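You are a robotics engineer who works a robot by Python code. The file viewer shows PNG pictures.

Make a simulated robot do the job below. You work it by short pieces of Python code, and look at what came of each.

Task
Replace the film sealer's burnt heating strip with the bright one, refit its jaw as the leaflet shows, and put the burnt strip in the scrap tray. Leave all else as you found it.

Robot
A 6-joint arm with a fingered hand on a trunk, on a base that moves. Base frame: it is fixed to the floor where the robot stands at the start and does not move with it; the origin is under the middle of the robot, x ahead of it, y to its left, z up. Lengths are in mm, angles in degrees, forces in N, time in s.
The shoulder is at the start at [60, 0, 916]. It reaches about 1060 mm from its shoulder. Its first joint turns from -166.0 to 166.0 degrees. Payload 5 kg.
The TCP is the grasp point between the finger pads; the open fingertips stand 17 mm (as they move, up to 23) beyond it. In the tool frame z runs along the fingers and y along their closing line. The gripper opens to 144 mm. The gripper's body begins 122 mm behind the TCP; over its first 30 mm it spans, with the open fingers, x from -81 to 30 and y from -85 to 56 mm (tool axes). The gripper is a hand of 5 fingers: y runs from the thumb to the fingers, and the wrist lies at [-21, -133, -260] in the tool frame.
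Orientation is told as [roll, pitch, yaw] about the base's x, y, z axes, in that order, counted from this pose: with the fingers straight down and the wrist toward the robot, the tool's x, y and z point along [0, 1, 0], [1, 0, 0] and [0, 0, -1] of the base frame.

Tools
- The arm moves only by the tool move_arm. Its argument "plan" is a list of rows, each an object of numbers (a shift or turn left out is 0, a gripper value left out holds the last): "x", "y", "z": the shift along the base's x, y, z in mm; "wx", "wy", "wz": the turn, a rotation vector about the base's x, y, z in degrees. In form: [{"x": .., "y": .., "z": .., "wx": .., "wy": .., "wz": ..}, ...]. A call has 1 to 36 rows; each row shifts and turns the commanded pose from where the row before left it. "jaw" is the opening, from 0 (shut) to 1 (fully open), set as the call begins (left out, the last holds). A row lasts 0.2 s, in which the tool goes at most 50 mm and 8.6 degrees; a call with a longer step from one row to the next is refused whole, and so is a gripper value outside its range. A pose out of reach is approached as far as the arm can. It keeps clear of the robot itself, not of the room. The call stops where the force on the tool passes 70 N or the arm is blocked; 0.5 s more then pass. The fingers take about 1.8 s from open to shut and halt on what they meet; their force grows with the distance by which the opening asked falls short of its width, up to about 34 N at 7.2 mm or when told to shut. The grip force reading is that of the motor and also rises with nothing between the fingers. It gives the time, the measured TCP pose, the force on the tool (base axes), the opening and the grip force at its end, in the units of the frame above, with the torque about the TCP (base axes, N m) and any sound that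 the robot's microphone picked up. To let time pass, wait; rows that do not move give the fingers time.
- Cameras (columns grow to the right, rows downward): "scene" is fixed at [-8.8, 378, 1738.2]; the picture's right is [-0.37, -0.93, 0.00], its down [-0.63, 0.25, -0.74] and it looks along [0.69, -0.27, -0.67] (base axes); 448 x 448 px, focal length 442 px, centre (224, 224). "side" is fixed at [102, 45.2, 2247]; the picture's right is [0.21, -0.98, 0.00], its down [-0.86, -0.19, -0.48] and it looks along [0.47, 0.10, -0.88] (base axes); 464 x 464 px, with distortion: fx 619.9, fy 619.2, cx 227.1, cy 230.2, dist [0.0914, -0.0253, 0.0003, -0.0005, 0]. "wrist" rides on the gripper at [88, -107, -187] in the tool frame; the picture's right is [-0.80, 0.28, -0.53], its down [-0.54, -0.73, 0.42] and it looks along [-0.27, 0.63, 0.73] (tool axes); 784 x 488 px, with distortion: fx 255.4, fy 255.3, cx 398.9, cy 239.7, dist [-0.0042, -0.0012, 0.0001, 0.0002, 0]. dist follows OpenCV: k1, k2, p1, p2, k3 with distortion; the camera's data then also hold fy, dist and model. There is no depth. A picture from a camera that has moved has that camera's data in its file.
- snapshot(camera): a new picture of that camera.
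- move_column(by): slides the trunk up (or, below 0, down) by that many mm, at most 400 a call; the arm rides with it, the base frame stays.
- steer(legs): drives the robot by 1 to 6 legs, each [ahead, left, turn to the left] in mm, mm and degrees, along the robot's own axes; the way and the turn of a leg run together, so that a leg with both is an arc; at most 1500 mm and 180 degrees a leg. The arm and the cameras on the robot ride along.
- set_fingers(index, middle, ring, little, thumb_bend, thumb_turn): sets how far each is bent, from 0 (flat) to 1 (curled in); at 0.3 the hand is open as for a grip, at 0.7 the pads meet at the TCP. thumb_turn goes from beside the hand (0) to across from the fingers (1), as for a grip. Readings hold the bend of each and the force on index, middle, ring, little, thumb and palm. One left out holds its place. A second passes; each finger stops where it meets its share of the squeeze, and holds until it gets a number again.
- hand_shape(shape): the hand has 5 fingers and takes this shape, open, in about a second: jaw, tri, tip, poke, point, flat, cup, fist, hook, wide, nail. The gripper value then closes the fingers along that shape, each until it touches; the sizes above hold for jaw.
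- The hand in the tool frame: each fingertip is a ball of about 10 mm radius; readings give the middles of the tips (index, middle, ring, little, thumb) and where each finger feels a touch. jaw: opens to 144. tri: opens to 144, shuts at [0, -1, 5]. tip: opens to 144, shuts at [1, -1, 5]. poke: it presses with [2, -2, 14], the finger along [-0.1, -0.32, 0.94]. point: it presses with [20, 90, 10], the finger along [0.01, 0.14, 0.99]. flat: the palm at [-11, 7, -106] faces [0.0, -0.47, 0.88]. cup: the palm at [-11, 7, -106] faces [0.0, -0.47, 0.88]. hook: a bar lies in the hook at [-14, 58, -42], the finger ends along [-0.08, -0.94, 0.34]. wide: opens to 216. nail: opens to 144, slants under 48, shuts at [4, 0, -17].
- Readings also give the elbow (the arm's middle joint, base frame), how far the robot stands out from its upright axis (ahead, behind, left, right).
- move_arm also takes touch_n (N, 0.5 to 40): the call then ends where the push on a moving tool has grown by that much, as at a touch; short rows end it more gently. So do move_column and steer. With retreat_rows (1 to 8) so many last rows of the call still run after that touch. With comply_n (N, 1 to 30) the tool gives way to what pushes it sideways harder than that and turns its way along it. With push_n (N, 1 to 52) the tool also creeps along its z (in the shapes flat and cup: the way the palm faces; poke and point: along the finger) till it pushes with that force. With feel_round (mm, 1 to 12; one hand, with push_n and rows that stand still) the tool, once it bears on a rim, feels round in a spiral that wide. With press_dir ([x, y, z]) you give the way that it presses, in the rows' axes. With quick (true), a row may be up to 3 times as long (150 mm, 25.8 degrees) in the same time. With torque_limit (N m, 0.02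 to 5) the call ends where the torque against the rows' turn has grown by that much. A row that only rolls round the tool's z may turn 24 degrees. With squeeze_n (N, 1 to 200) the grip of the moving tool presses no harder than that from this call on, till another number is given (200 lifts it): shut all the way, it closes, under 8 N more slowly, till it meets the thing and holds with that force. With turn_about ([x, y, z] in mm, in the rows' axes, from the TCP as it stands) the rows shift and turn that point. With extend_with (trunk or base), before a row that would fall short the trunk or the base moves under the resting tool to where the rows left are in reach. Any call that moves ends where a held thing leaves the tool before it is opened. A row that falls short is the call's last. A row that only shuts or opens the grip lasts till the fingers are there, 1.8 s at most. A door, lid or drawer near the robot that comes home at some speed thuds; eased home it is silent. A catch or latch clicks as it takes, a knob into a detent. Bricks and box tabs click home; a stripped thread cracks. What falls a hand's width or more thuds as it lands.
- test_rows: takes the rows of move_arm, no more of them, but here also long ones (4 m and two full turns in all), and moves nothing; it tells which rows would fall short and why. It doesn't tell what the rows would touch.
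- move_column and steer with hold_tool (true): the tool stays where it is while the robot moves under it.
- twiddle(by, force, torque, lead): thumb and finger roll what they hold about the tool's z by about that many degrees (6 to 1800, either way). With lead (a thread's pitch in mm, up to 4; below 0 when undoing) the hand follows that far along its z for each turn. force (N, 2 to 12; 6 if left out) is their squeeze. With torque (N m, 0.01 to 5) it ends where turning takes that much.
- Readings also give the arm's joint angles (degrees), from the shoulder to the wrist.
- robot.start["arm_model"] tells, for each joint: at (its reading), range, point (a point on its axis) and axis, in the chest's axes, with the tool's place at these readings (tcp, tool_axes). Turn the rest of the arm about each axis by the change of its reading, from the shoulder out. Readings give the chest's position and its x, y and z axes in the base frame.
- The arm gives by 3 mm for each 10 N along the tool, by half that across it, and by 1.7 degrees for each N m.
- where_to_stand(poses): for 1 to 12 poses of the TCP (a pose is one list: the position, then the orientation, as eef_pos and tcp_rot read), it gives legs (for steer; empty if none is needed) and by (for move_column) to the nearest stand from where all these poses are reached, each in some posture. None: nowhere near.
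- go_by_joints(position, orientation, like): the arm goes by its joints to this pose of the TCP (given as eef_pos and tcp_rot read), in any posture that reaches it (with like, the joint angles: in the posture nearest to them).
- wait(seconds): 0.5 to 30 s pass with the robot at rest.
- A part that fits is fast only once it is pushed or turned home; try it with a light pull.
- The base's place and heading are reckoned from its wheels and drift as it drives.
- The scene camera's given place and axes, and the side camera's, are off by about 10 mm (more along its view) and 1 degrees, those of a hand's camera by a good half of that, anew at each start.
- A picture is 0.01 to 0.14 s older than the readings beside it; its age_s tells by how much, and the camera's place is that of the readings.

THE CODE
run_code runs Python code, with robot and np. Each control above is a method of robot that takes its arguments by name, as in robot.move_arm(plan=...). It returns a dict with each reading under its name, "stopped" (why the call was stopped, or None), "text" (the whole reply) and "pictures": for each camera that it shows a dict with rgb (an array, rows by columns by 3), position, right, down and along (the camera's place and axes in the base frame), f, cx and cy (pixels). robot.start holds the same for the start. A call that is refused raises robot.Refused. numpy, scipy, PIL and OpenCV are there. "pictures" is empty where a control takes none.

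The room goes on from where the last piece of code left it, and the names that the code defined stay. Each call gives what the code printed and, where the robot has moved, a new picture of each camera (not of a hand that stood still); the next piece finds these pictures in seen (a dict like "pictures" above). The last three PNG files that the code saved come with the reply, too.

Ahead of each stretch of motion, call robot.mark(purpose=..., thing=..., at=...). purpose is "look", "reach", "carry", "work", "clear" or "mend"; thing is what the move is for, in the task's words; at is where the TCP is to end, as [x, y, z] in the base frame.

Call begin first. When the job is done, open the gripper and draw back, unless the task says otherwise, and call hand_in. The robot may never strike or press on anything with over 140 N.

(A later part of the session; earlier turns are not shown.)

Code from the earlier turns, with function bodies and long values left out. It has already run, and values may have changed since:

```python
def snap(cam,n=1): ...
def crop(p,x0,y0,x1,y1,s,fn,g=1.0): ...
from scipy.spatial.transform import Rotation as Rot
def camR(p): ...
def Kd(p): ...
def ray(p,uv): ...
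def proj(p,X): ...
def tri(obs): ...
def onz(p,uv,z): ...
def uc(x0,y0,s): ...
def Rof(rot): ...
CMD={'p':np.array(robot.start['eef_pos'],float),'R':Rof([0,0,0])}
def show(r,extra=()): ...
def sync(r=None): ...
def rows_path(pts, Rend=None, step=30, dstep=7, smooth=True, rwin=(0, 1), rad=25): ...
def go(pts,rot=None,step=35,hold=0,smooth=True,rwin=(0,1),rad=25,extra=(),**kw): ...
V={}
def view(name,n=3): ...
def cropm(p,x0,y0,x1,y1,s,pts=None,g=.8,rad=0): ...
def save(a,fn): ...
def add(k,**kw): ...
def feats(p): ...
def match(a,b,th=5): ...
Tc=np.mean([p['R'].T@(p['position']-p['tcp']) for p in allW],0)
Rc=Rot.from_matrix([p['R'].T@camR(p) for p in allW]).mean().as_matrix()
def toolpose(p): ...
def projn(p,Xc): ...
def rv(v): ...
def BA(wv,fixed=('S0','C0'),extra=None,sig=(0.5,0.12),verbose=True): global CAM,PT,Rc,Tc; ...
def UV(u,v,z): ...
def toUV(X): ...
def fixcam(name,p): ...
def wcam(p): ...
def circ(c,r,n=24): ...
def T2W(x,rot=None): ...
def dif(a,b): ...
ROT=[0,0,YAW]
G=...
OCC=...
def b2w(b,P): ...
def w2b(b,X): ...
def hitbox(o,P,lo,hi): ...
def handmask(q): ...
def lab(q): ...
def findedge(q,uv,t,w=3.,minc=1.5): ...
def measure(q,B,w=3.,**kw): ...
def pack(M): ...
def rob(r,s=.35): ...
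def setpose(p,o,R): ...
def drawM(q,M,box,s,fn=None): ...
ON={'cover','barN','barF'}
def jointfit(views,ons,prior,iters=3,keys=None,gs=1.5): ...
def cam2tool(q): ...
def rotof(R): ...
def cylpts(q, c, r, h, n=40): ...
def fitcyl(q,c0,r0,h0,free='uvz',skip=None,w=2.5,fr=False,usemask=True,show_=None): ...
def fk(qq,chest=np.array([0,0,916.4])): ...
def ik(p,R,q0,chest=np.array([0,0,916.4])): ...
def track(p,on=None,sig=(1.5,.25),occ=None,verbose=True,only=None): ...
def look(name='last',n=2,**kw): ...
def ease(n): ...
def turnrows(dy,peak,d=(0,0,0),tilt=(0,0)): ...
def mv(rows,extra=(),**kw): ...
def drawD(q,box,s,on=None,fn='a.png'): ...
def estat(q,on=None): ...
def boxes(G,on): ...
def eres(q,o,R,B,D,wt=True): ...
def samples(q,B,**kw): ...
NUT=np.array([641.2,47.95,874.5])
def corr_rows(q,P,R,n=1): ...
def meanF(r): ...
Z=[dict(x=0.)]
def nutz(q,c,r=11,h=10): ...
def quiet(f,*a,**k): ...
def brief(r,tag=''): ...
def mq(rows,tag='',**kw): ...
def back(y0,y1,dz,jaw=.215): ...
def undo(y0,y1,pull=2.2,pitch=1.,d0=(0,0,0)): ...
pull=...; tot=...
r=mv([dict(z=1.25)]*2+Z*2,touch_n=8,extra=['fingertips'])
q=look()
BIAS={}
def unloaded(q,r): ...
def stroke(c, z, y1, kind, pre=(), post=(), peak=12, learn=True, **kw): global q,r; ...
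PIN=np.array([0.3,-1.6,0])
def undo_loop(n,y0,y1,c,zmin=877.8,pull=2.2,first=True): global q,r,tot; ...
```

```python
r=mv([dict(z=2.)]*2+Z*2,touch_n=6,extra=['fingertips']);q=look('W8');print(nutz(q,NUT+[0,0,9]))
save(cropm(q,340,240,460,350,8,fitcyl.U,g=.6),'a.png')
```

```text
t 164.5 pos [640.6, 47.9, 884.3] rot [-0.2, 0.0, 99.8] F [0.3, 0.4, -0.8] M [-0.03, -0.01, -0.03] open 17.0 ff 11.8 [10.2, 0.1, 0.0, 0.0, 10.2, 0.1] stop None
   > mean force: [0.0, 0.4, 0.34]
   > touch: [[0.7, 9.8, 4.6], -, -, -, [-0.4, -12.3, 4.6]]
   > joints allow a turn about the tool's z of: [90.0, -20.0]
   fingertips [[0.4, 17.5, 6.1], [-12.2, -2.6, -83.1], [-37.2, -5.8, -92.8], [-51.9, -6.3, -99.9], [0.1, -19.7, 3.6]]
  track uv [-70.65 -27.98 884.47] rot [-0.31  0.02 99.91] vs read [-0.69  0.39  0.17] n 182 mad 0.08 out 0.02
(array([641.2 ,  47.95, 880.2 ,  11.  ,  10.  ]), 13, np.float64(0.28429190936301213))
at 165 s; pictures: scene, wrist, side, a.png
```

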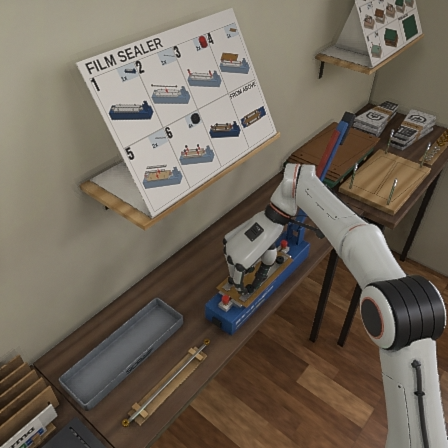

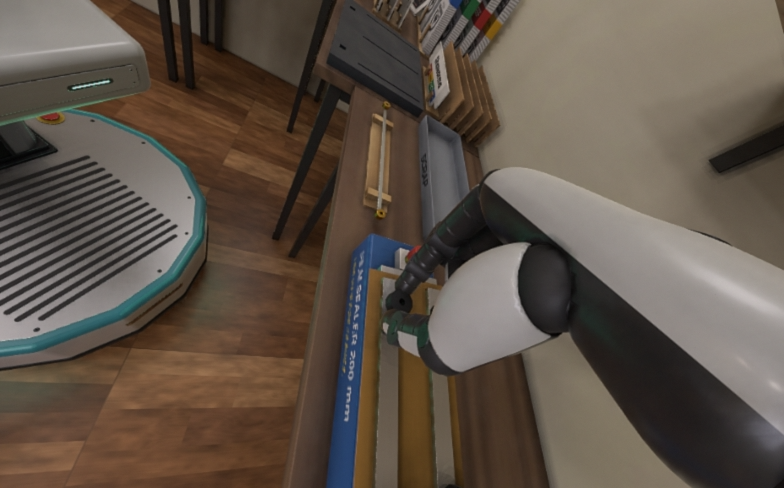

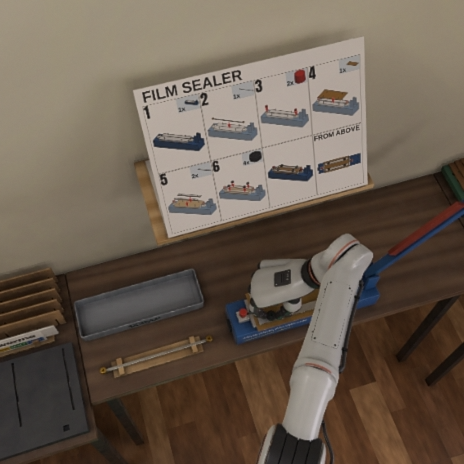

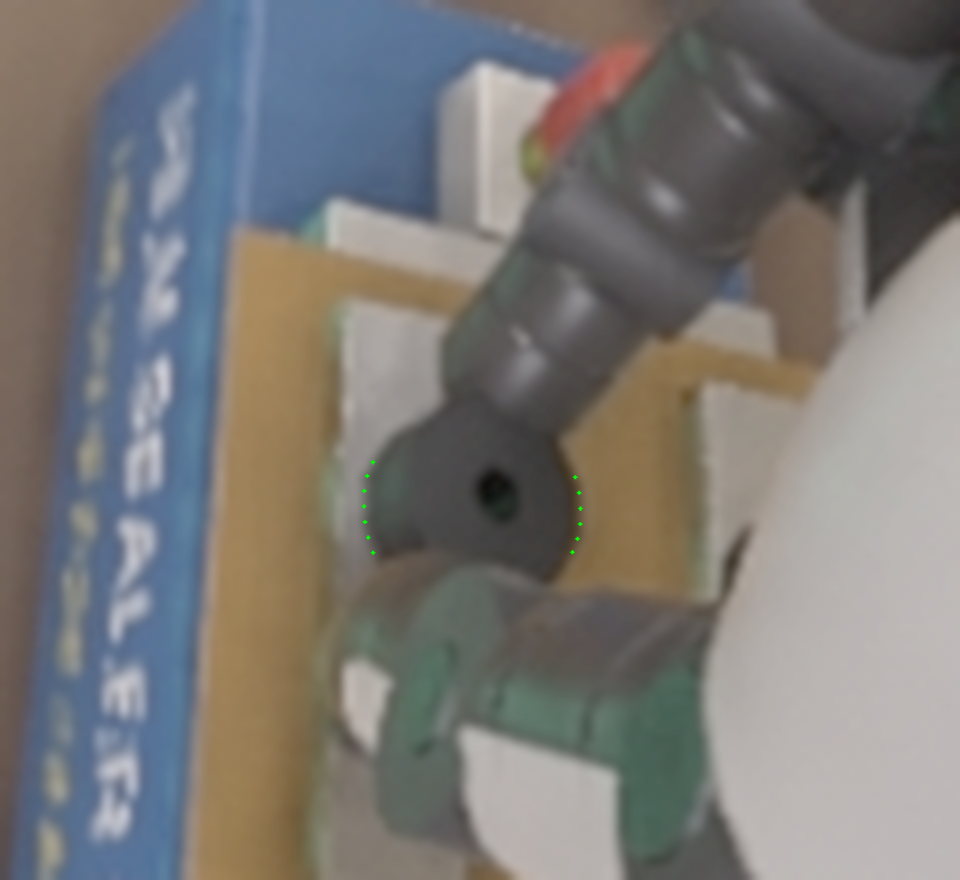

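```python
LV=tri([(CAM['C0'],(347,114)),(CAM['W0'],(686,168))])[0];print('lever tip',toUV(LV))
LEV=(np.array([186,0,890.]),np.array([toUV(LV)[0],0,toUV(LV)[2]]))
BODY=[((-21,-133,-260),65),((-21,-91,-204),42),((88,-107,-187),25),((-21,-30,-150),45),((-21,15,-115),45),((-55,15,-105),32),((-55,-30,-140),32),((5,-55,-90),28),((0,-48,-40),16),((-50,20,-75),25),((-15,25,-65),22),((3,52,-50),14)]
def dbox(p,lo,hi): return np.linalg.norm(np.maximum(0,np.maximum(np.array(lo)-p,p-np.array(hi))))
def dseg(p,a,b): t=np.clip((p-a)@(b-a)/((b-a)@(b-a)),0,1);return np.linalg.norm(p-a-t*(b-a))
def clear(P,R):
    m={}
    for c_,r_ in BODY:
        p=toUV(P+R@np.array(c_,float))
        for k,d in (('shelf',dbox(p,[-292,68,1160],[174,280,1187])),('leaf',dseg(np.array([np.clip(p[0],-265,157),p[1],p[2]])*[0,1,1],np.array([0,77,1184.]),np.array([0,226,1446.]))),('lever',dseg(p,*LEV)-16),('wall',271-p[1]),('sealer',dbox(p,[-160,-45,783],[211,45,841])),('jaw',dbox(p,[-142,-51,850],[142,51,857])),('post',dbox(p,[168,-24,840],[202,24,908])),('tray',dbox(p,[-514,75,783],[-206,174,813]))):
            m[k]=min(m.get(k,1e9),d-r_)
    return m
def chk(rows,P=None,R=None):
    P=CMD['p'].copy() if P is None else P.copy();R=CMD['R'].copy() if R is None else R;m={}
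    for w_ in rows:
        P=P+[w_.get(k,0) for k in 'xyz'];R=rv([w_.get(k,0) for k in('wx','wy','wz')])@R
        for k,d in clear(P,R).items(): m[k]=min(m.get(k,1e9),d)
    return {k:round(float(d)) for k,d in m.items() if d<40}
def here(): CMD['p']=unloaded(q,r);CMD['R']=q['Rt'].copy()
def travel(pts,rot,step=35,rwin=(0,1),rad=25,post=(),pre=(),minclear=4,tag='go',n=2,dry=False,**kw):
    global r,q
    here();Rend=Rof(rot) if np.ndim(rot)==1 else rot
    for w_ in pre: CMD['p']=CMD['p']+[w_.get(k,0) for k in 'xyz']
    rows=rows_path(pts,Rend,step,rwin=rwin,rad=rad,dstep=8.3);m=chk(rows);print('rows',len(rows),'clear',m)
    if dry: return
    assert all(d>=minclear for d in m.values()),'too close'
    r=mq(list(pre)+rows+list(post),tag,**kw);q=look(n=n)
    print('      err',q['P']-pts[-1]);return r
PARK={'NL':(22,128),'FL':(50,172),'NR':(125,128),'FR':(97,172)}
u_,v_=PARK['NL'];tg=UV(u_,v_,822)-T2W(PIN)
robot.mark(purpose='carry',thing='near-left black nut',at=(tg-[0,0,21]).tolist())
travel([q['P']+[0,0,22],UV(-20,10,912),UV(u_,v_-8,900),tg],ROT,step=26,rwin=(.05,.6),n=4)
save(cropm(q,300,200,520,400,6,g=.6),'a.png')
C1=fixcam('C0',snap('scene',4));S1=fixcam('S0',snap('side',4))
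save(cropm(C1,205,230,305,320,11),'b.png')
```

```text
lever tip [ 384.46   -1.4  1169.74]
rows 24 clear {'shelf': 17, 'leaf': 33, 'sealer': 26, 'jaw': 15}
go t 169.6 uv [ 23.41 130.79 821.7 ] [0.1, -0.1, 29.3] F [-0.2 -1.1 -0.5] M [0.01, -0.02, -0.01] open 15.9 None []
  track uv [ 21.89 131.21 820.7 ] rot [ 0.01 -0.05 29.46] vs read [-0.38  1.53 -1.  ] n 90 mad 0.11 out 0.04
      err [ 1.2   1.15 -1.3 ]
at 170 s; pictures: scene, wrist, side, a.png, b.png
```

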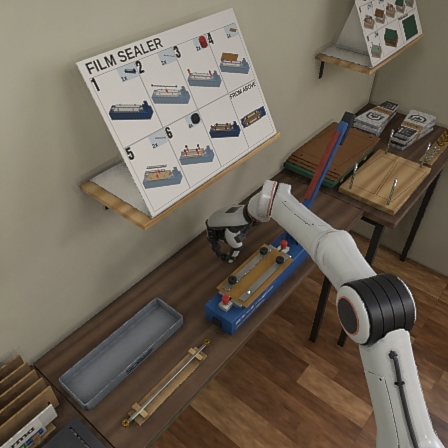

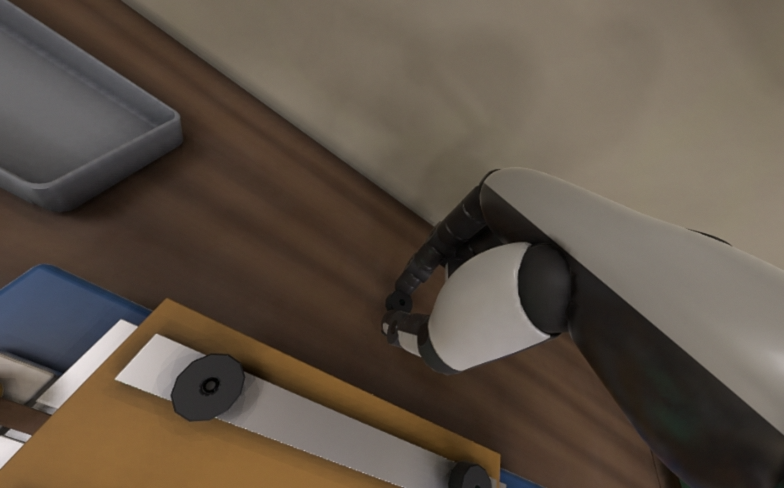

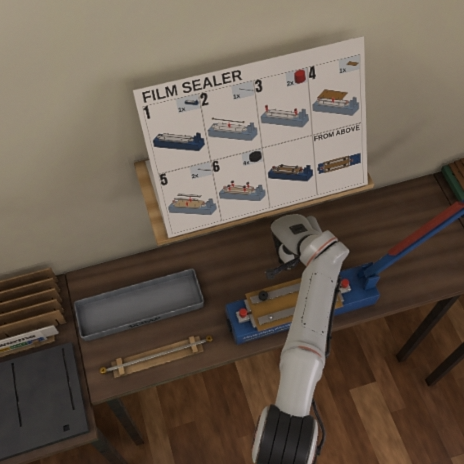

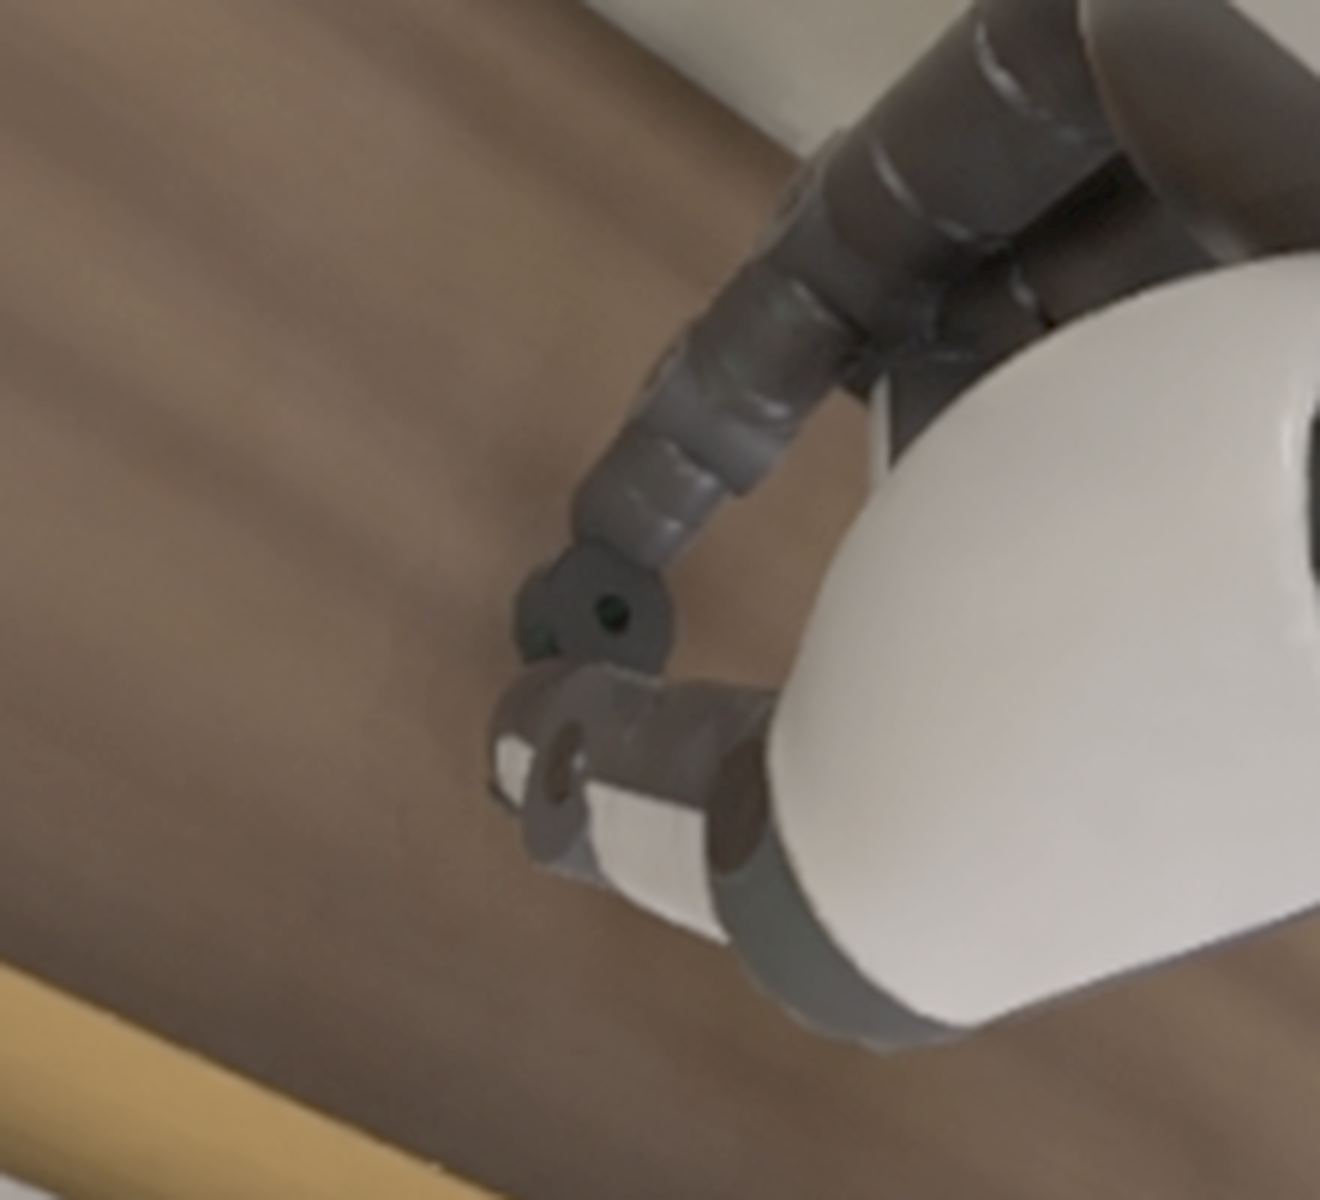

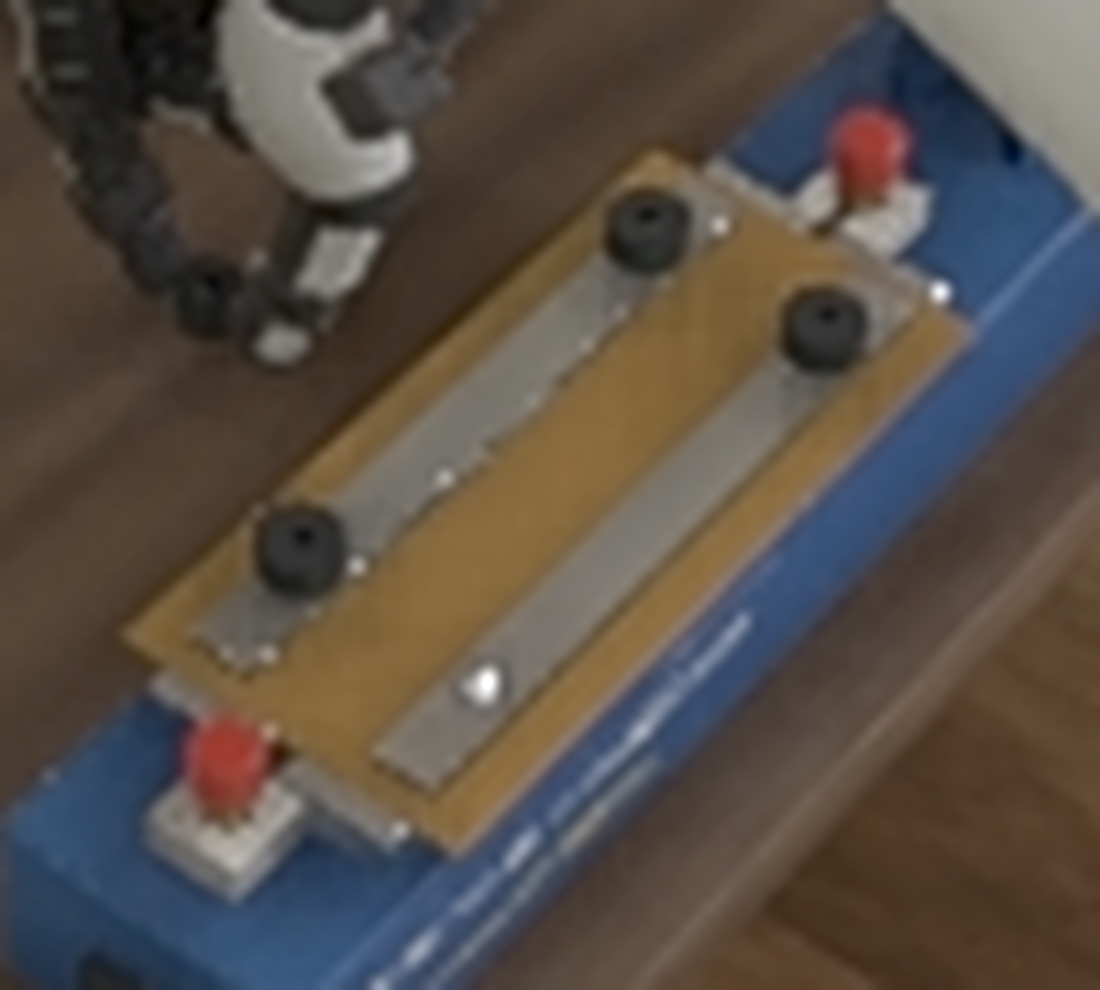

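```python
CAM['P1']=q;V['P1']=V['last']
save(cropm(q,0,250,290,488,5,g=.6),'a.png')
def toolcam(p):
    # the hand camera in the tool frame turned so that z is up
    F=np.diag([1.,-1,-1]);return setpose(p,F@Tc,F@Rc)
def ring(c,ax,r,n=36):
    ax=ax/np.linalg.norm(ax);e1=np.cross([0,1,0],ax);e1/=np.linalg.norm(e1);e2=np.cross(ax,e1)
    a=np.linspace(0,2*np.pi,n,endpoint=False);nr=np.outer(np.cos(a),e1)+np.outer(np.sin(a),e2);return c+r*nr,nr
tc=toolcam(V['last']);ims=[]
for c_,tl in (((0.3,1.4,0.),0),((0,1.4,-1.),-8),((0,1.4,-1.),-15)):
    ax=np.array([np.sin(np.radians(tl)),0,np.cos(np.radians(tl))]);c_=np.array(c_)
    pts=np.vstack([ring(c_,ax,11)[0],ring(c_-10*ax,ax,11,18)[0],ring(c_,ax,2.5,8)[0]])
    ims.append(cropm(tc,376,280,422,324,11,proj(tc,pts),g=.45))
save(np.hstack(ims),'b.png')
```

```text
at 170 s; pictures: a.png, b.png
```

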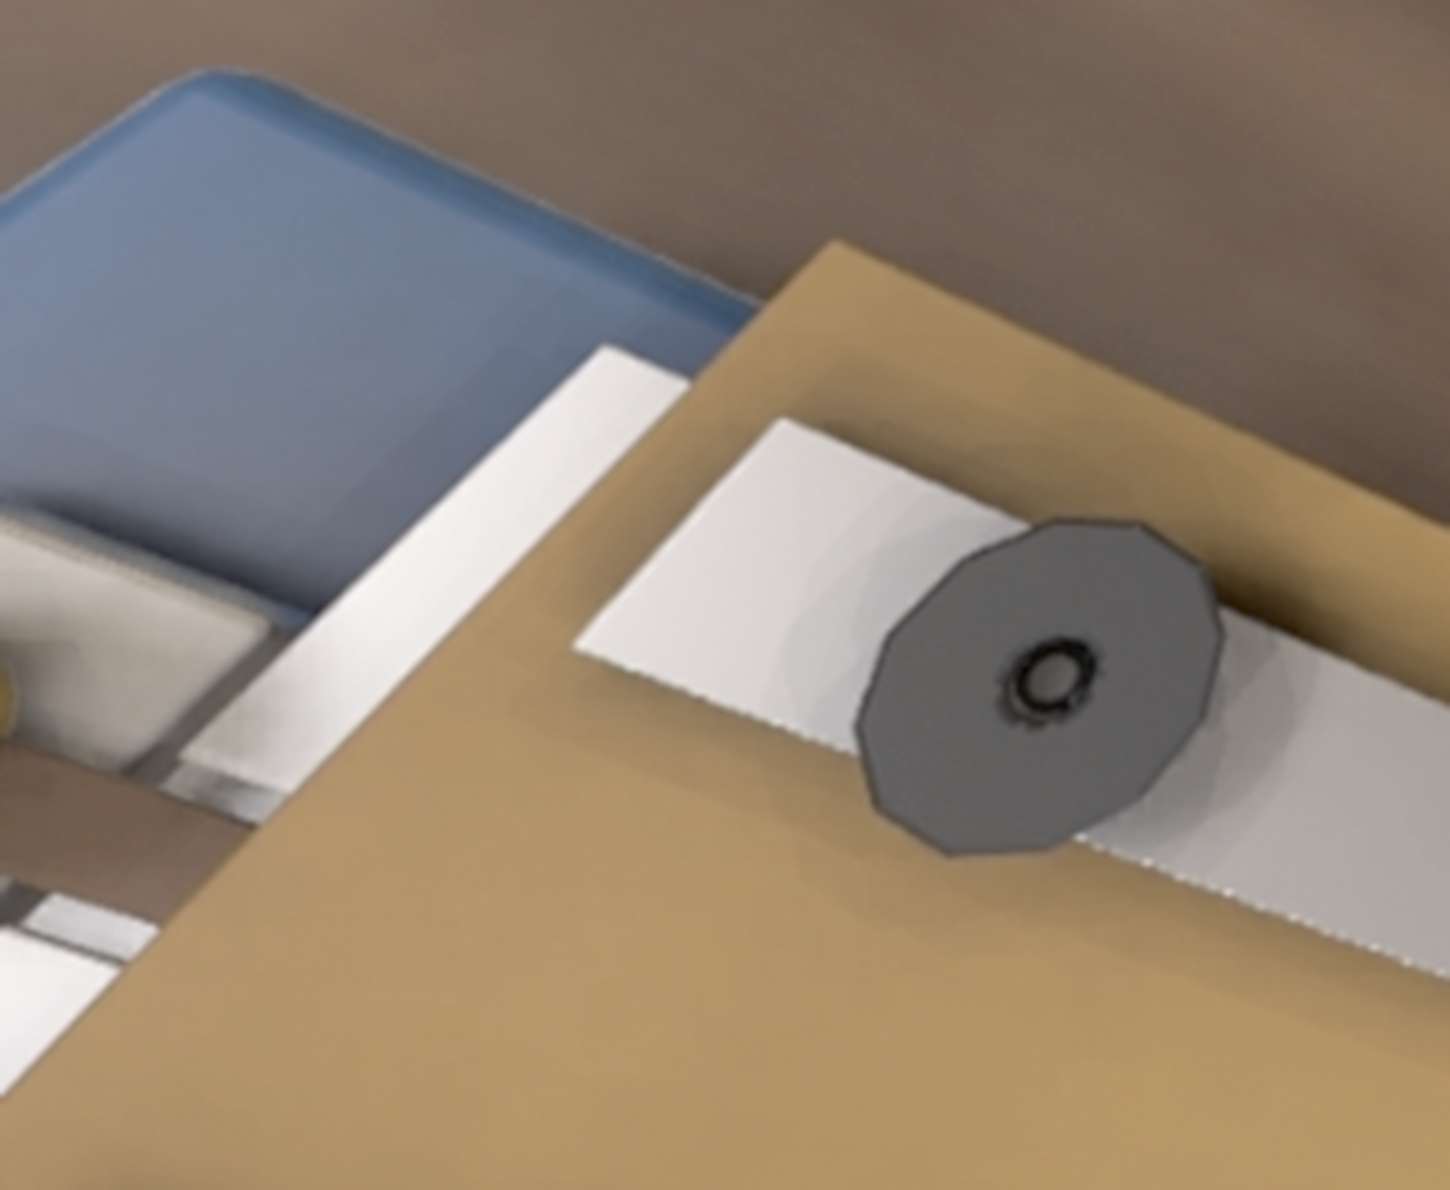

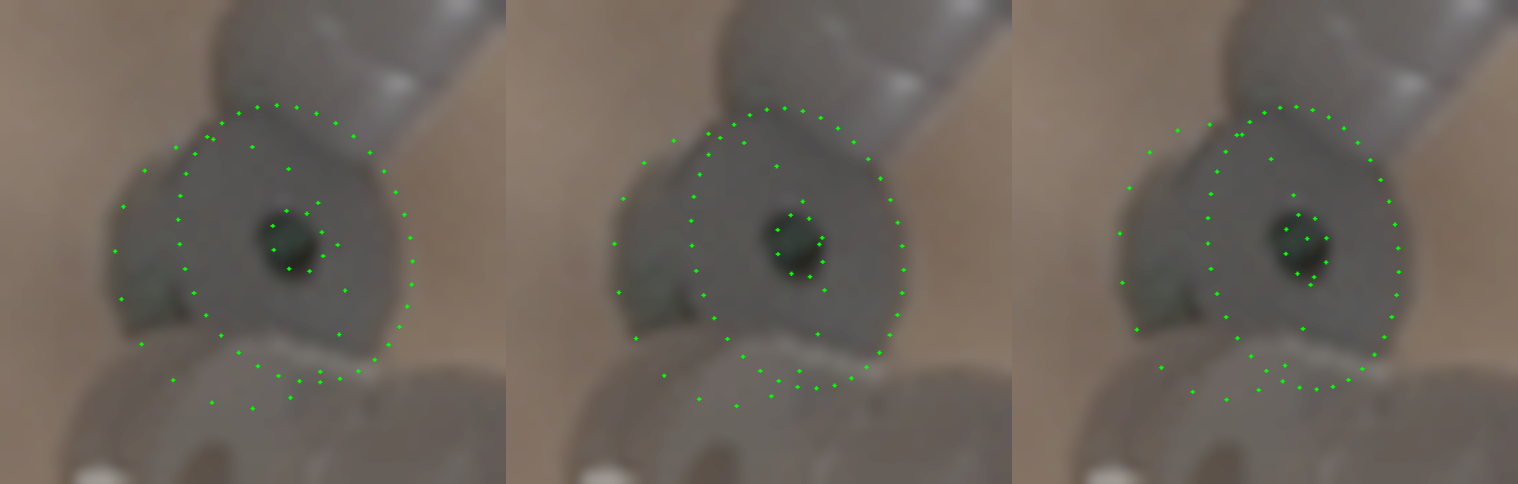

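```python
r=mv([dict(z=-5.)]*3+[dict(z=-1.5)]*7,touch_n=2.5,extra=['fingertips']);q=look()
save(cropm(q,350,250,450,350,8,g=.5),'a.png')
```

```text
t 172.0 pos [823.5, 44.8, 798.4] rot [0.1, -0.1, 29.3] F [-0.5, 0.6, 1.5] M [0.04, 0.03, -0.02] open 15.8 ff 12.3 [11.0, 0.0, 0.0, 0.1, 11.0, 0.0] stop None
   > touch: [[2.0, 9.5, 5.6], -, -, -, [0.1, -13.6, 5.7]]
   > joints allow a turn about the tool's z of: [110.0, -40.0]
   fingertips [[0.4, 17.5, 6.1], [-12.2, -2.6, -83.1], [-37.2, -5.8, -92.8], [-51.9, -6.3, -99.9], [0.1, -19.7, 3.6]]
  track uv [ 22.52 131.98 797.26] rot [ 0.05 -0.18 29.42] vs read [ 1.5   0.36 -1.14] n 77 mad 0.08 out 0.03
at 172 s; pictures: scene, wrist, side, a.png
```

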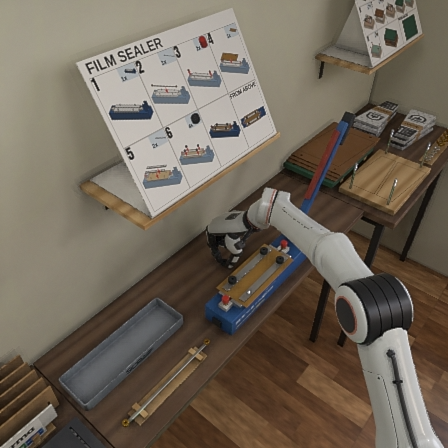

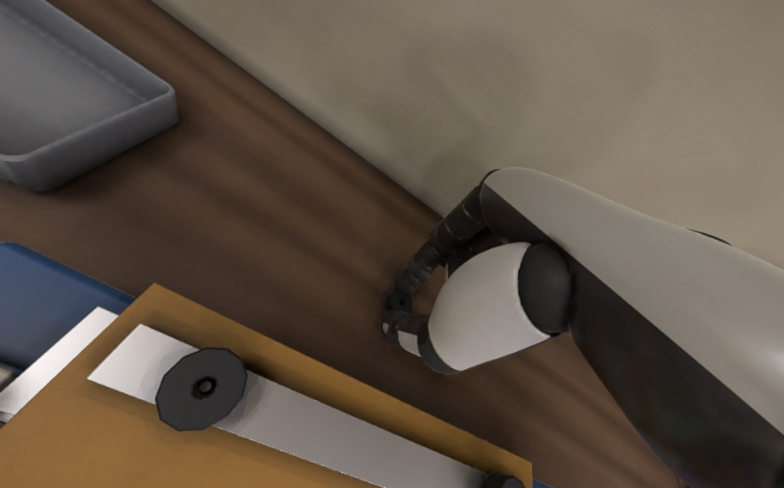

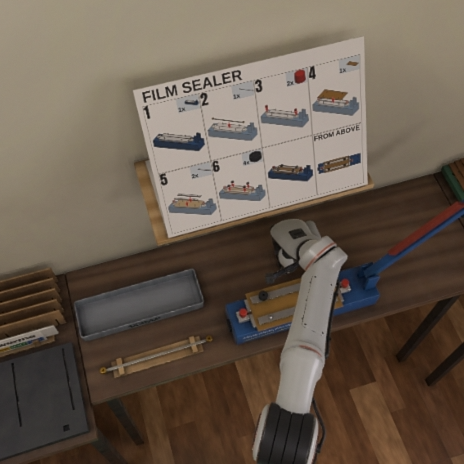

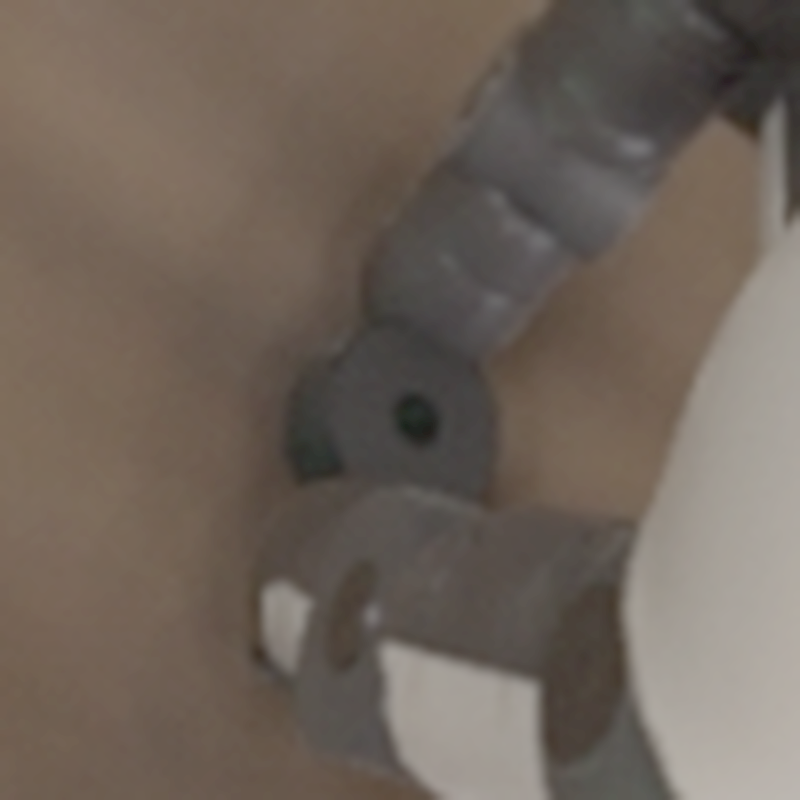

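```python
r=mv([dict(z=-.75)]*2+Z*2,touch_n=4,extra=['fingertips']);q=look()
```

```text
t 173.2 pos [824.0, 45.7, 797.9] rot [0.1, -0.1, 29.3] F [-0.6, -0.7, 0.6] M [0.02, 0.03, -0.02] open 15.8 ff 12.1 [10.4, 0.1, 0.0, 0.0, 10.5, 0.0] stop stopped in row 4: the force on the tool changed by as much as was asked; the commanded pose now lies on the row's line, as far along as the tool got
   > mean force: [-0.59, 1.77, 5.15]
   > touch: [[1.2, 9.7, 5.7], -, -, -, [-0.6, -11.7, 4.6]]
   > joints allow a turn about the tool's z of: [110.0, -40.0]
   > stopped in row 4: the force on the tool changed by as much as was asked; the commanded pose now lies on the row's line, as far along as the tool got
   fingertips [[0.4, 17.5, 6.1], [-12.2, -2.6, -83.1], [-37.2, -5.8, -92.8], [-51.9, -6.3, -99.9], [0.1, -19.7, 3.6]]
  track uv [ 21.99 132.32 797.26] rot [ 0.05 -0.1  29.43] vs read [ 1.04  0.08 -0.64] n 76 mad 0.08 out 0.0
at 173 s; pictures: scene, wrist, side
```

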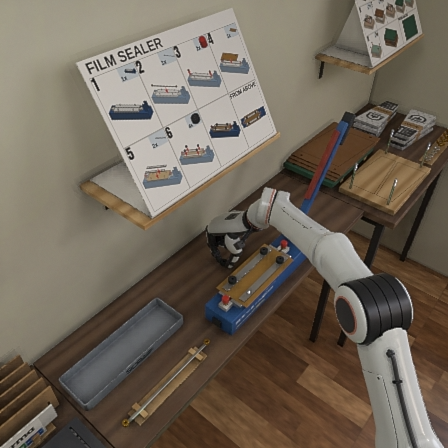

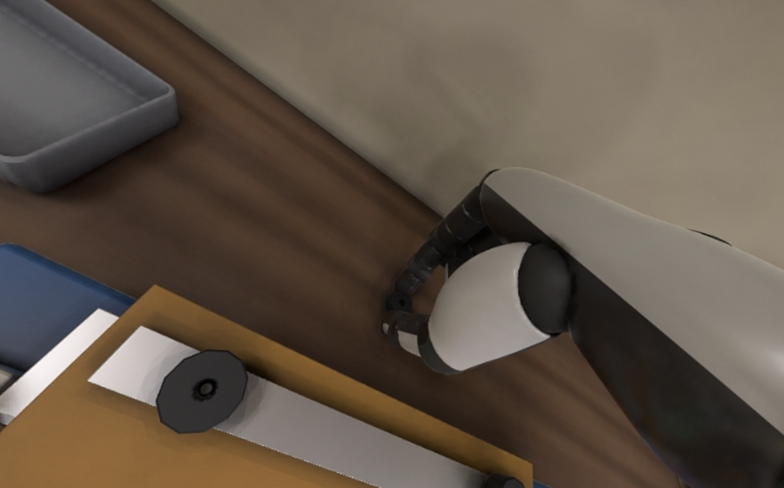

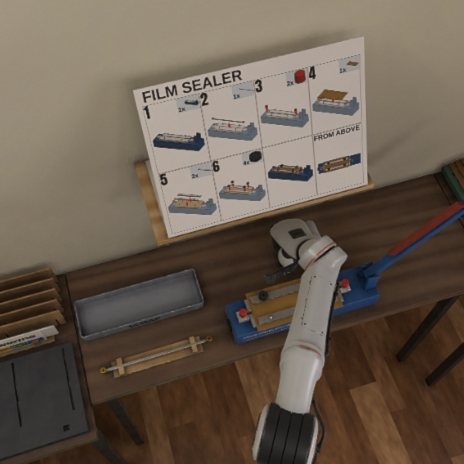

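```python
STUD={'NL':(-69.7,-27.0),'FL':(-69.7,27.2),'NR':(69.7,-27.0),'FR':(69.7,27.2),'cL':(-129.8,0),'cR':(129.8,0)}
print(toUV(NUT))
for k,(u_,v_) in STUD.items():
    o=[]
    for y in range(-90,121,10):
        m=clear(UV(u_,v_,880),Rof([0,0,y]));kk=min((x_ for x_ in m if x_ not in('jaw','sealer')),key=m.get)
        qq,c_=ik(UV(u_,v_,880),Rof([0,0,y]),[4,25,0,80,0,80,-20-y*1.2])
        o.append('%d:%d%s/%d'%(y,m[kk],kk[:2],qq[3]))
    print(k,' '.join(o))
OCC.pop('nut-1-1');OCC['studNL']=([-73,-30,855],[-66,-24,868])
tg=UV(*STUD['FL'],900)-T2W(PIN,[0,0,-55])
robot.mark(purpose='clear',thing='near-left black nut',at=(q['P']+[0,0,30]).tolist())
r=mq([dict(z=.6)]+Z+[dict(z=4.),dict(z=10.),dict(z=12.)],jaw=.215);q=look('P2')
c_=UV(22,130.5,797.5);x_=fitcyl(q,c_,11,10,'uvh',usemask=False);print(toUV(x_[0][:3]),x_)
save(cropm(q,350,250,450,350,8,fitcyl.U,g=.5),'a.png')
```

```text
[-69.73 -27.02 874.5 ]
NL -90:-12sh/81 -80:8sh/87 -70:31sh/92 -60:54sh/97 -50:72sh/101 -40:80sh/104 -30:93sh/107 -20:110sh/109 -10:128sh/110 0:139sh/110 10:139sh/109 20:137sh/107 30:135sh/105 40:132sh/101 50:128sh/97 60:125sh/93 70:118sh/88 80:99sh/82 90:78sh/76 100:55sh/70 110:32sh/64 120:9sh/58
FL -90:-45sh/67 -80:-38sh/74 -70:-20sh/80 -60:1sh/85 -50:23sh/90 -40:44sh/94 -30:63sh/97 -20:77sh/99 -10:90sh/101 0:103sh/101 10:105sh/100 20:104sh/98 30:102sh/96 40:100sh/92 50:93sh/88 60:80sh/83 70:64sh/77 80:45sh/71 90:24sh/64 100:2sh/56 110:-18sh/47 120:-38sh/37
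NR -90:-12sh/70 -80:8sh/76 -70:31sh/82 -60:37po/87 -50:38po/91 -40:41po/94 -30:45po/96 -20:49po/97 -10:44po/97 0:40po/96 10:39po/93 20:40po/90 30:42po/86 40:45po/81 50:50po/76 60:55po/69 70:62po/62 80:54po/54 90:47po/44 100:41po/31 110:37sh/11 120:15sh/15
FR -90:-45sh/53 -80:-38sh/62 -70:-20sh/69 -60:1sh/75 -50:23sh/79 -40:44sh/83 -30:47po/86 -20:43po/87 -10:41po/87 0:40po/86 10:39po/84 20:42po/81 30:46po/77 40:52po/71 50:59po/65 60:58po/57 70:52po/48 80:46sh/35 90:27sh/11 100:8sh/11 110:-9sh/11 120:-25sh/11
cL -90:-35sh/77 -80:-16sh/82 -70:5sh/88 -60:27sh/93 -50:50sh/98 -40:70sh/102 -30:79sh/105 -20:92sh/107 -10:108sh/109 0:121sh/110 10:121sh/109 20:119sh/108 30:117sh/106 40:115sh/103 50:112sh/99 60:107sh/95 70:91sh/90 80:72sh/85 90:51sh/79 100:29sh/73 110:6sh/67 120:-15sh/61
cR -90:-35sh/53 -80:-16sh/62 -70:-2le/68 -60:-3le/74 -50:0le/78 -40:6le/81 -30:8po/83 -20:9le/84 -10:3le/84 0:0le/82 10:-1le/80 20:1le/76 30:6le/71 40:13le/64 50:16po/56 60:9po/47 70:2po/33 80:-2po/11 90:-4po/11 100:-4po/11 110:-6le/11 120:-7le/11
 t 175.5 uv [ 24.61 129.66 824.1 ] [0.0, -0.1, 29.3] F [-0.1  0.2  0.2] M [0.0, 0.0, -0.04] open 29.8 None []
  track uv [ 23.11 131.92 823.58] rot [-0.06 -0.14 29.44] vs read [ 1.24  2.41 -0.52] n 90 mad 0.1 out 0.02
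[ 20.67 129.13 797.5 ] (array([821.61,  45.38, 797.5 ,  11.  ,   9.64]), 35, np.float64(0.06581750115077309))
at 175 s; pictures: scene, wrist, side, a.png
```

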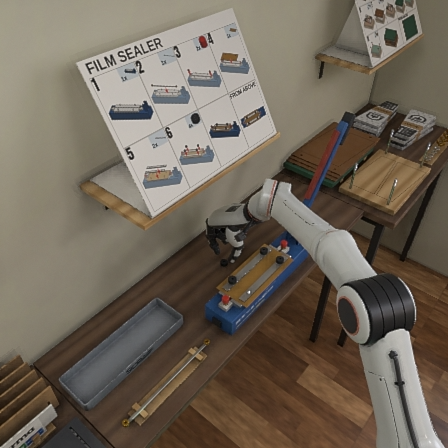

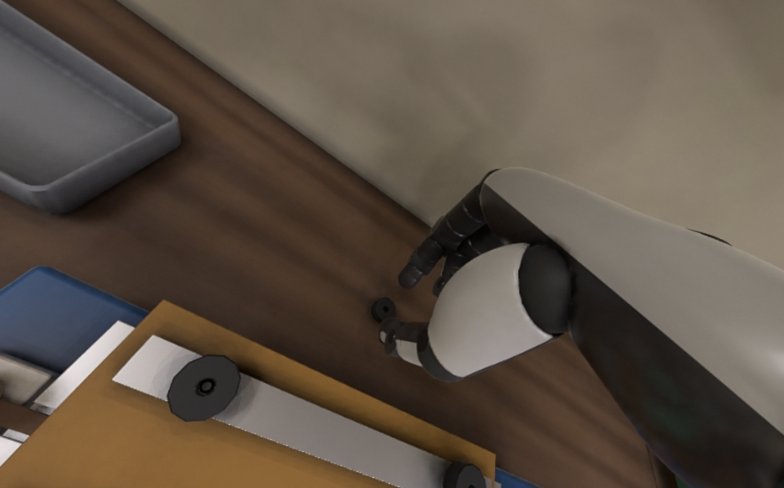

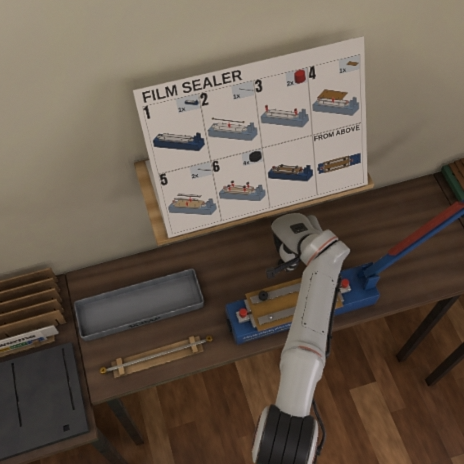

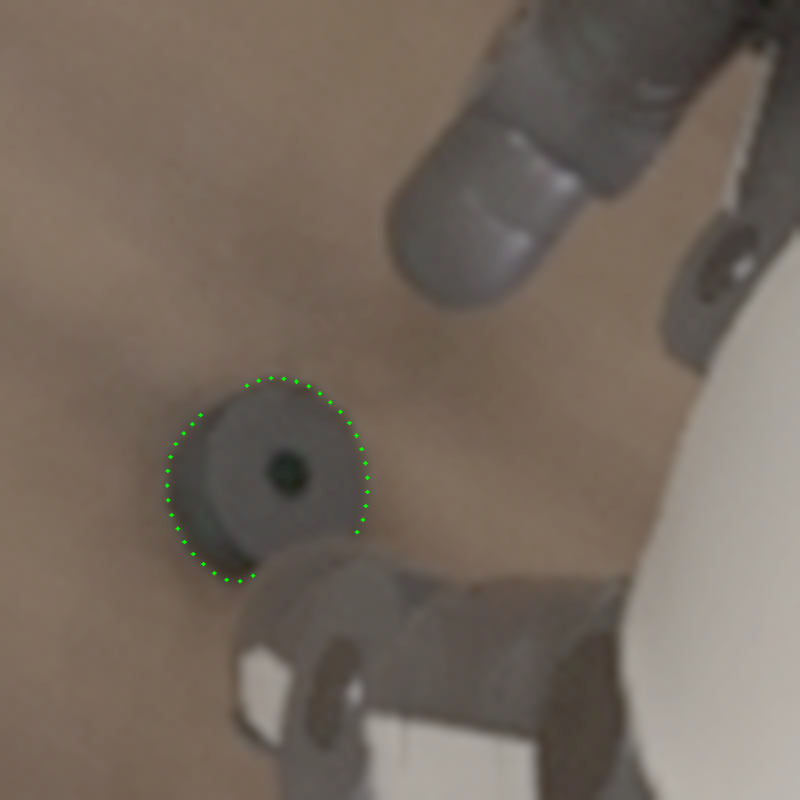

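```python
NUTS={'NL':np.array([21.,129.8])}
def refine(key,q,z=874.5,r_=11,h=10):
    x_=fitcyl(q,UV(*STUD[key],z),r_,h,'uv');print('  ',key,toUV(x_[0][:3]),x_[1:]);return toUV(x_[0][:3])[:2]
for v in ('W0','W1','W6','P1'):
    qq=track(V[v],verbose=False)
    for key in ('FL','FR','NR'):
        try: print(v,end='');refine(key,qq)
        except Exception as e: print(' -')
y0=-50;c_=UV(*STUD['FL'],874.5);tg=UV(*STUD['FL'],897)-T2W(PIN,[0,0,y0])
robot.mark(purpose='reach',thing='far-left black nut',at=(tg-[0,0,19]).tolist())
travel([UV(20,122,895),UV(-50,35,905),tg],[0,0,y0],step=22,rwin=(.4,1))
refine('FL',q)
```

```text
W0   FL [-69.83  27.34 874.5 ] (40, np.float64(0.11745366853113978))
W0   FR [ 70.72  26.57 874.5 ] (25, np.float64(0.0851523856244806))
W0 -
W1   FL [-69.91  27.22 874.5 ] (40, np.float64(0.14435041158466078))
W1 -
W1 -
W6   FL [-69.97  27.82 874.5 ] (40, np.float64(0.08337532048449994))
W6   FR [ 69.57  28.36 874.5 ] (40, np.float64(0.21800540740841867))
W6   NR [ 69.87 -25.8  874.5 ] (40, np.float64(0.23543402767731345))
P1   FL [-69.83  27.71 874.5 ] (40, np.float64(0.44846876817567444))
P1 -
P1 -
rows 24 clear {'shelf': 16, 'leaf': 33, 'sealer': 29, 'jaw': 18}
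go t 181.2 uv [-67.31  25.5  898.3 ] [0.2, 0.0, -50.1] F [-1.3  0.   0.8] M [0.05, 0.0, 0.02] open 29.9 None []
  track uv [-68.    25.51 896.92] rot [  0.08   0.16 -49.97] vs read [-0.32  0.61 -1.38] n 183 mad 0.11 out 0.05
      err [-1.44 -0.89 -0.08]
   FL [-70.19  27.87 874.5 ] (22, np.float64(0.17123835697036985))
at 181 s; pictures: scene, wrist, side
```

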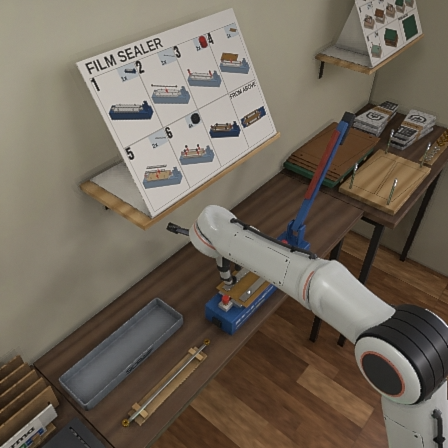

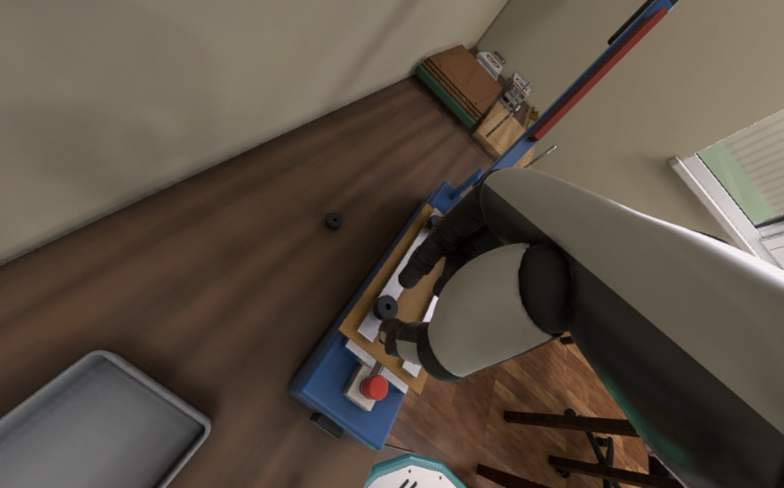

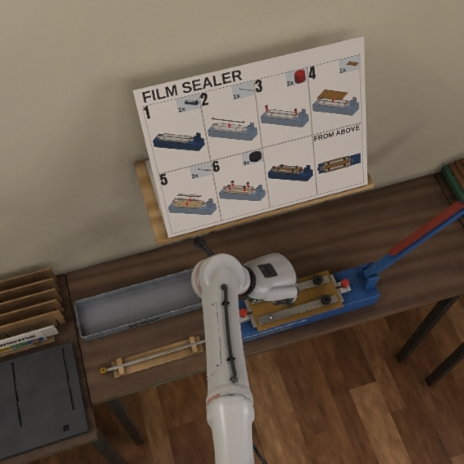

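```python
STUD.update(FL=(-69.9,27.5),NR=(69.9,-26.7),FR=(70.0,27.3))
def lower(tg,R=None,step=7,tag='lower',**kw):
    global r,q
    here();rows=rows_path([tg],R,step);r=mq(rows,tag,**kw);q=look(verbose=False);print('      err',q['P']-tg);return r
def undo_loop(n,y0,y1,c,zmin=877.6,pullfrom=1250,first=True,pitch=.8,grip=2.0,rr=11,hh=10,jaw=.215):
    global tot,r,q
    for i in range(n):
        zz=lambda t:max(zmin,c[2]+pitch*t/360+grip)
        if first or i>0:
            stroke(c,zz(tot),y0,'back',pre=Z,peak=16,jaw=jaw)
            if r['stopped']: return 'stopped'
        pull=2.2 if tot+y1-y0>=pullfrom else 0
        stroke(c,zz(tot+y1-y0),y1,'undo',pre=Z,post=([dict(z=pull)] if pull else [])+Z*2,jaw=0,squeeze_n=20 if tot==0 else 12);tot+=y1-y0
        nz=nutz(q,c+[0,0,pitch*tot/360],rr,hh)[0][2];print('  turned',tot,'rise',(nz-c[2]).round(2),r['finger forces'],r.get('touch'))
        if r['stopped']: return 'stopped'
        if pull and meanF(r)[2]>-1.3: return 'free'
c_=UV(*STUD['FL'],874.5)
lower(np.r_[c_[:2],877.6]-T2W(PIN,[0,0,y0]),Rof([0,0,y0]),touch_n=5)
robot.mark(purpose='work',thing='far-left black nut',at=(c_+[0,0,5]).tolist())
tot=0
if not r['stopped']: print(undo_loop(3,-50,90,c_,first=False))
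```

```text
lower t 182.6 uv [-68.65  29.23 877.2 ] [0.1, 0.0, -50.2] F [-0.3 -0.1 -0.7] M [0.0, -0.01, 0.0] open 29.9 None []
      err [ 0.27  0.55 -0.17]
undo t 187.0 uv [-69.03  27.95 878.2 ] [-0.2, -0.3, 90.0] F [-2.07 -2.82  0.54] M [-0.08, -0.03, -0.06] open 17.1 None []
      err [ 0.67 -0.66  1.58] true z 879.3 mad 0.12
  turned 140 rise 0.27 [16.1, 0.1, 0.1, 0.0, 19.0, 0.1] [[-0.2, 9.9, 5.6], None, None, None, [1.8, -10.8, 6.7]]
back t 191.6 uv [-69.33  28.23 878.  ] [0.4, 0.0, -50.3] F [-0.7 -0.1  0.8] M [-0.03, 0.01, 0.0] open 31.7 None []
      err [-0.46  0.66 -1.14] true z 876.5 mad 0.11
undo t 195.9 uv [-71.19  29.62 877.8 ] [0.2, 0.1, 90.0] F [ 1.47 -2.78  0.23] M [-0.01, -0.01, -0.04] open 18.9 None []
      err [ 0.16 -0.43  0.06] true z 877.7 mad 0.12
  turned 280 rise 0.54 [8.9, 0.0, 0.0, 0.1, 11.6, 0.0] [[0.6, 9.9, 4.5], None, None, None, [1.1, -10.5, 3.8]]
back t 200.0 uv [-69.32  27.43 877.9 ] [0.6, 0.1, -50.2] F [0.2 0.1 0.9] M [-0.02, -0.02, 0.0] open 31.7 None []
      err [-0.66  0.45 -1.1 ] true z 876.5 mad 0.08
undo t 204.7 uv [-69.51  29.14 877.4 ] [0.3, -0.1, 90.2] F [ 2.21 -3.68 -1.82] M [0.03, 0.0, -0.03] open 17.5 None []
      err [-0.08 -0.37  1.21] true z 878.3 mad 0.14
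  turned 420 rise 0.82 [7.9, 0.0, 0.0, 0.0, 12.1, 0.0] [[0.5, 9.8, 4.4], None, None, None, [0.7, -11.4, 3.6]]
None
at 205 s; pictures: scene, wrist, side
```

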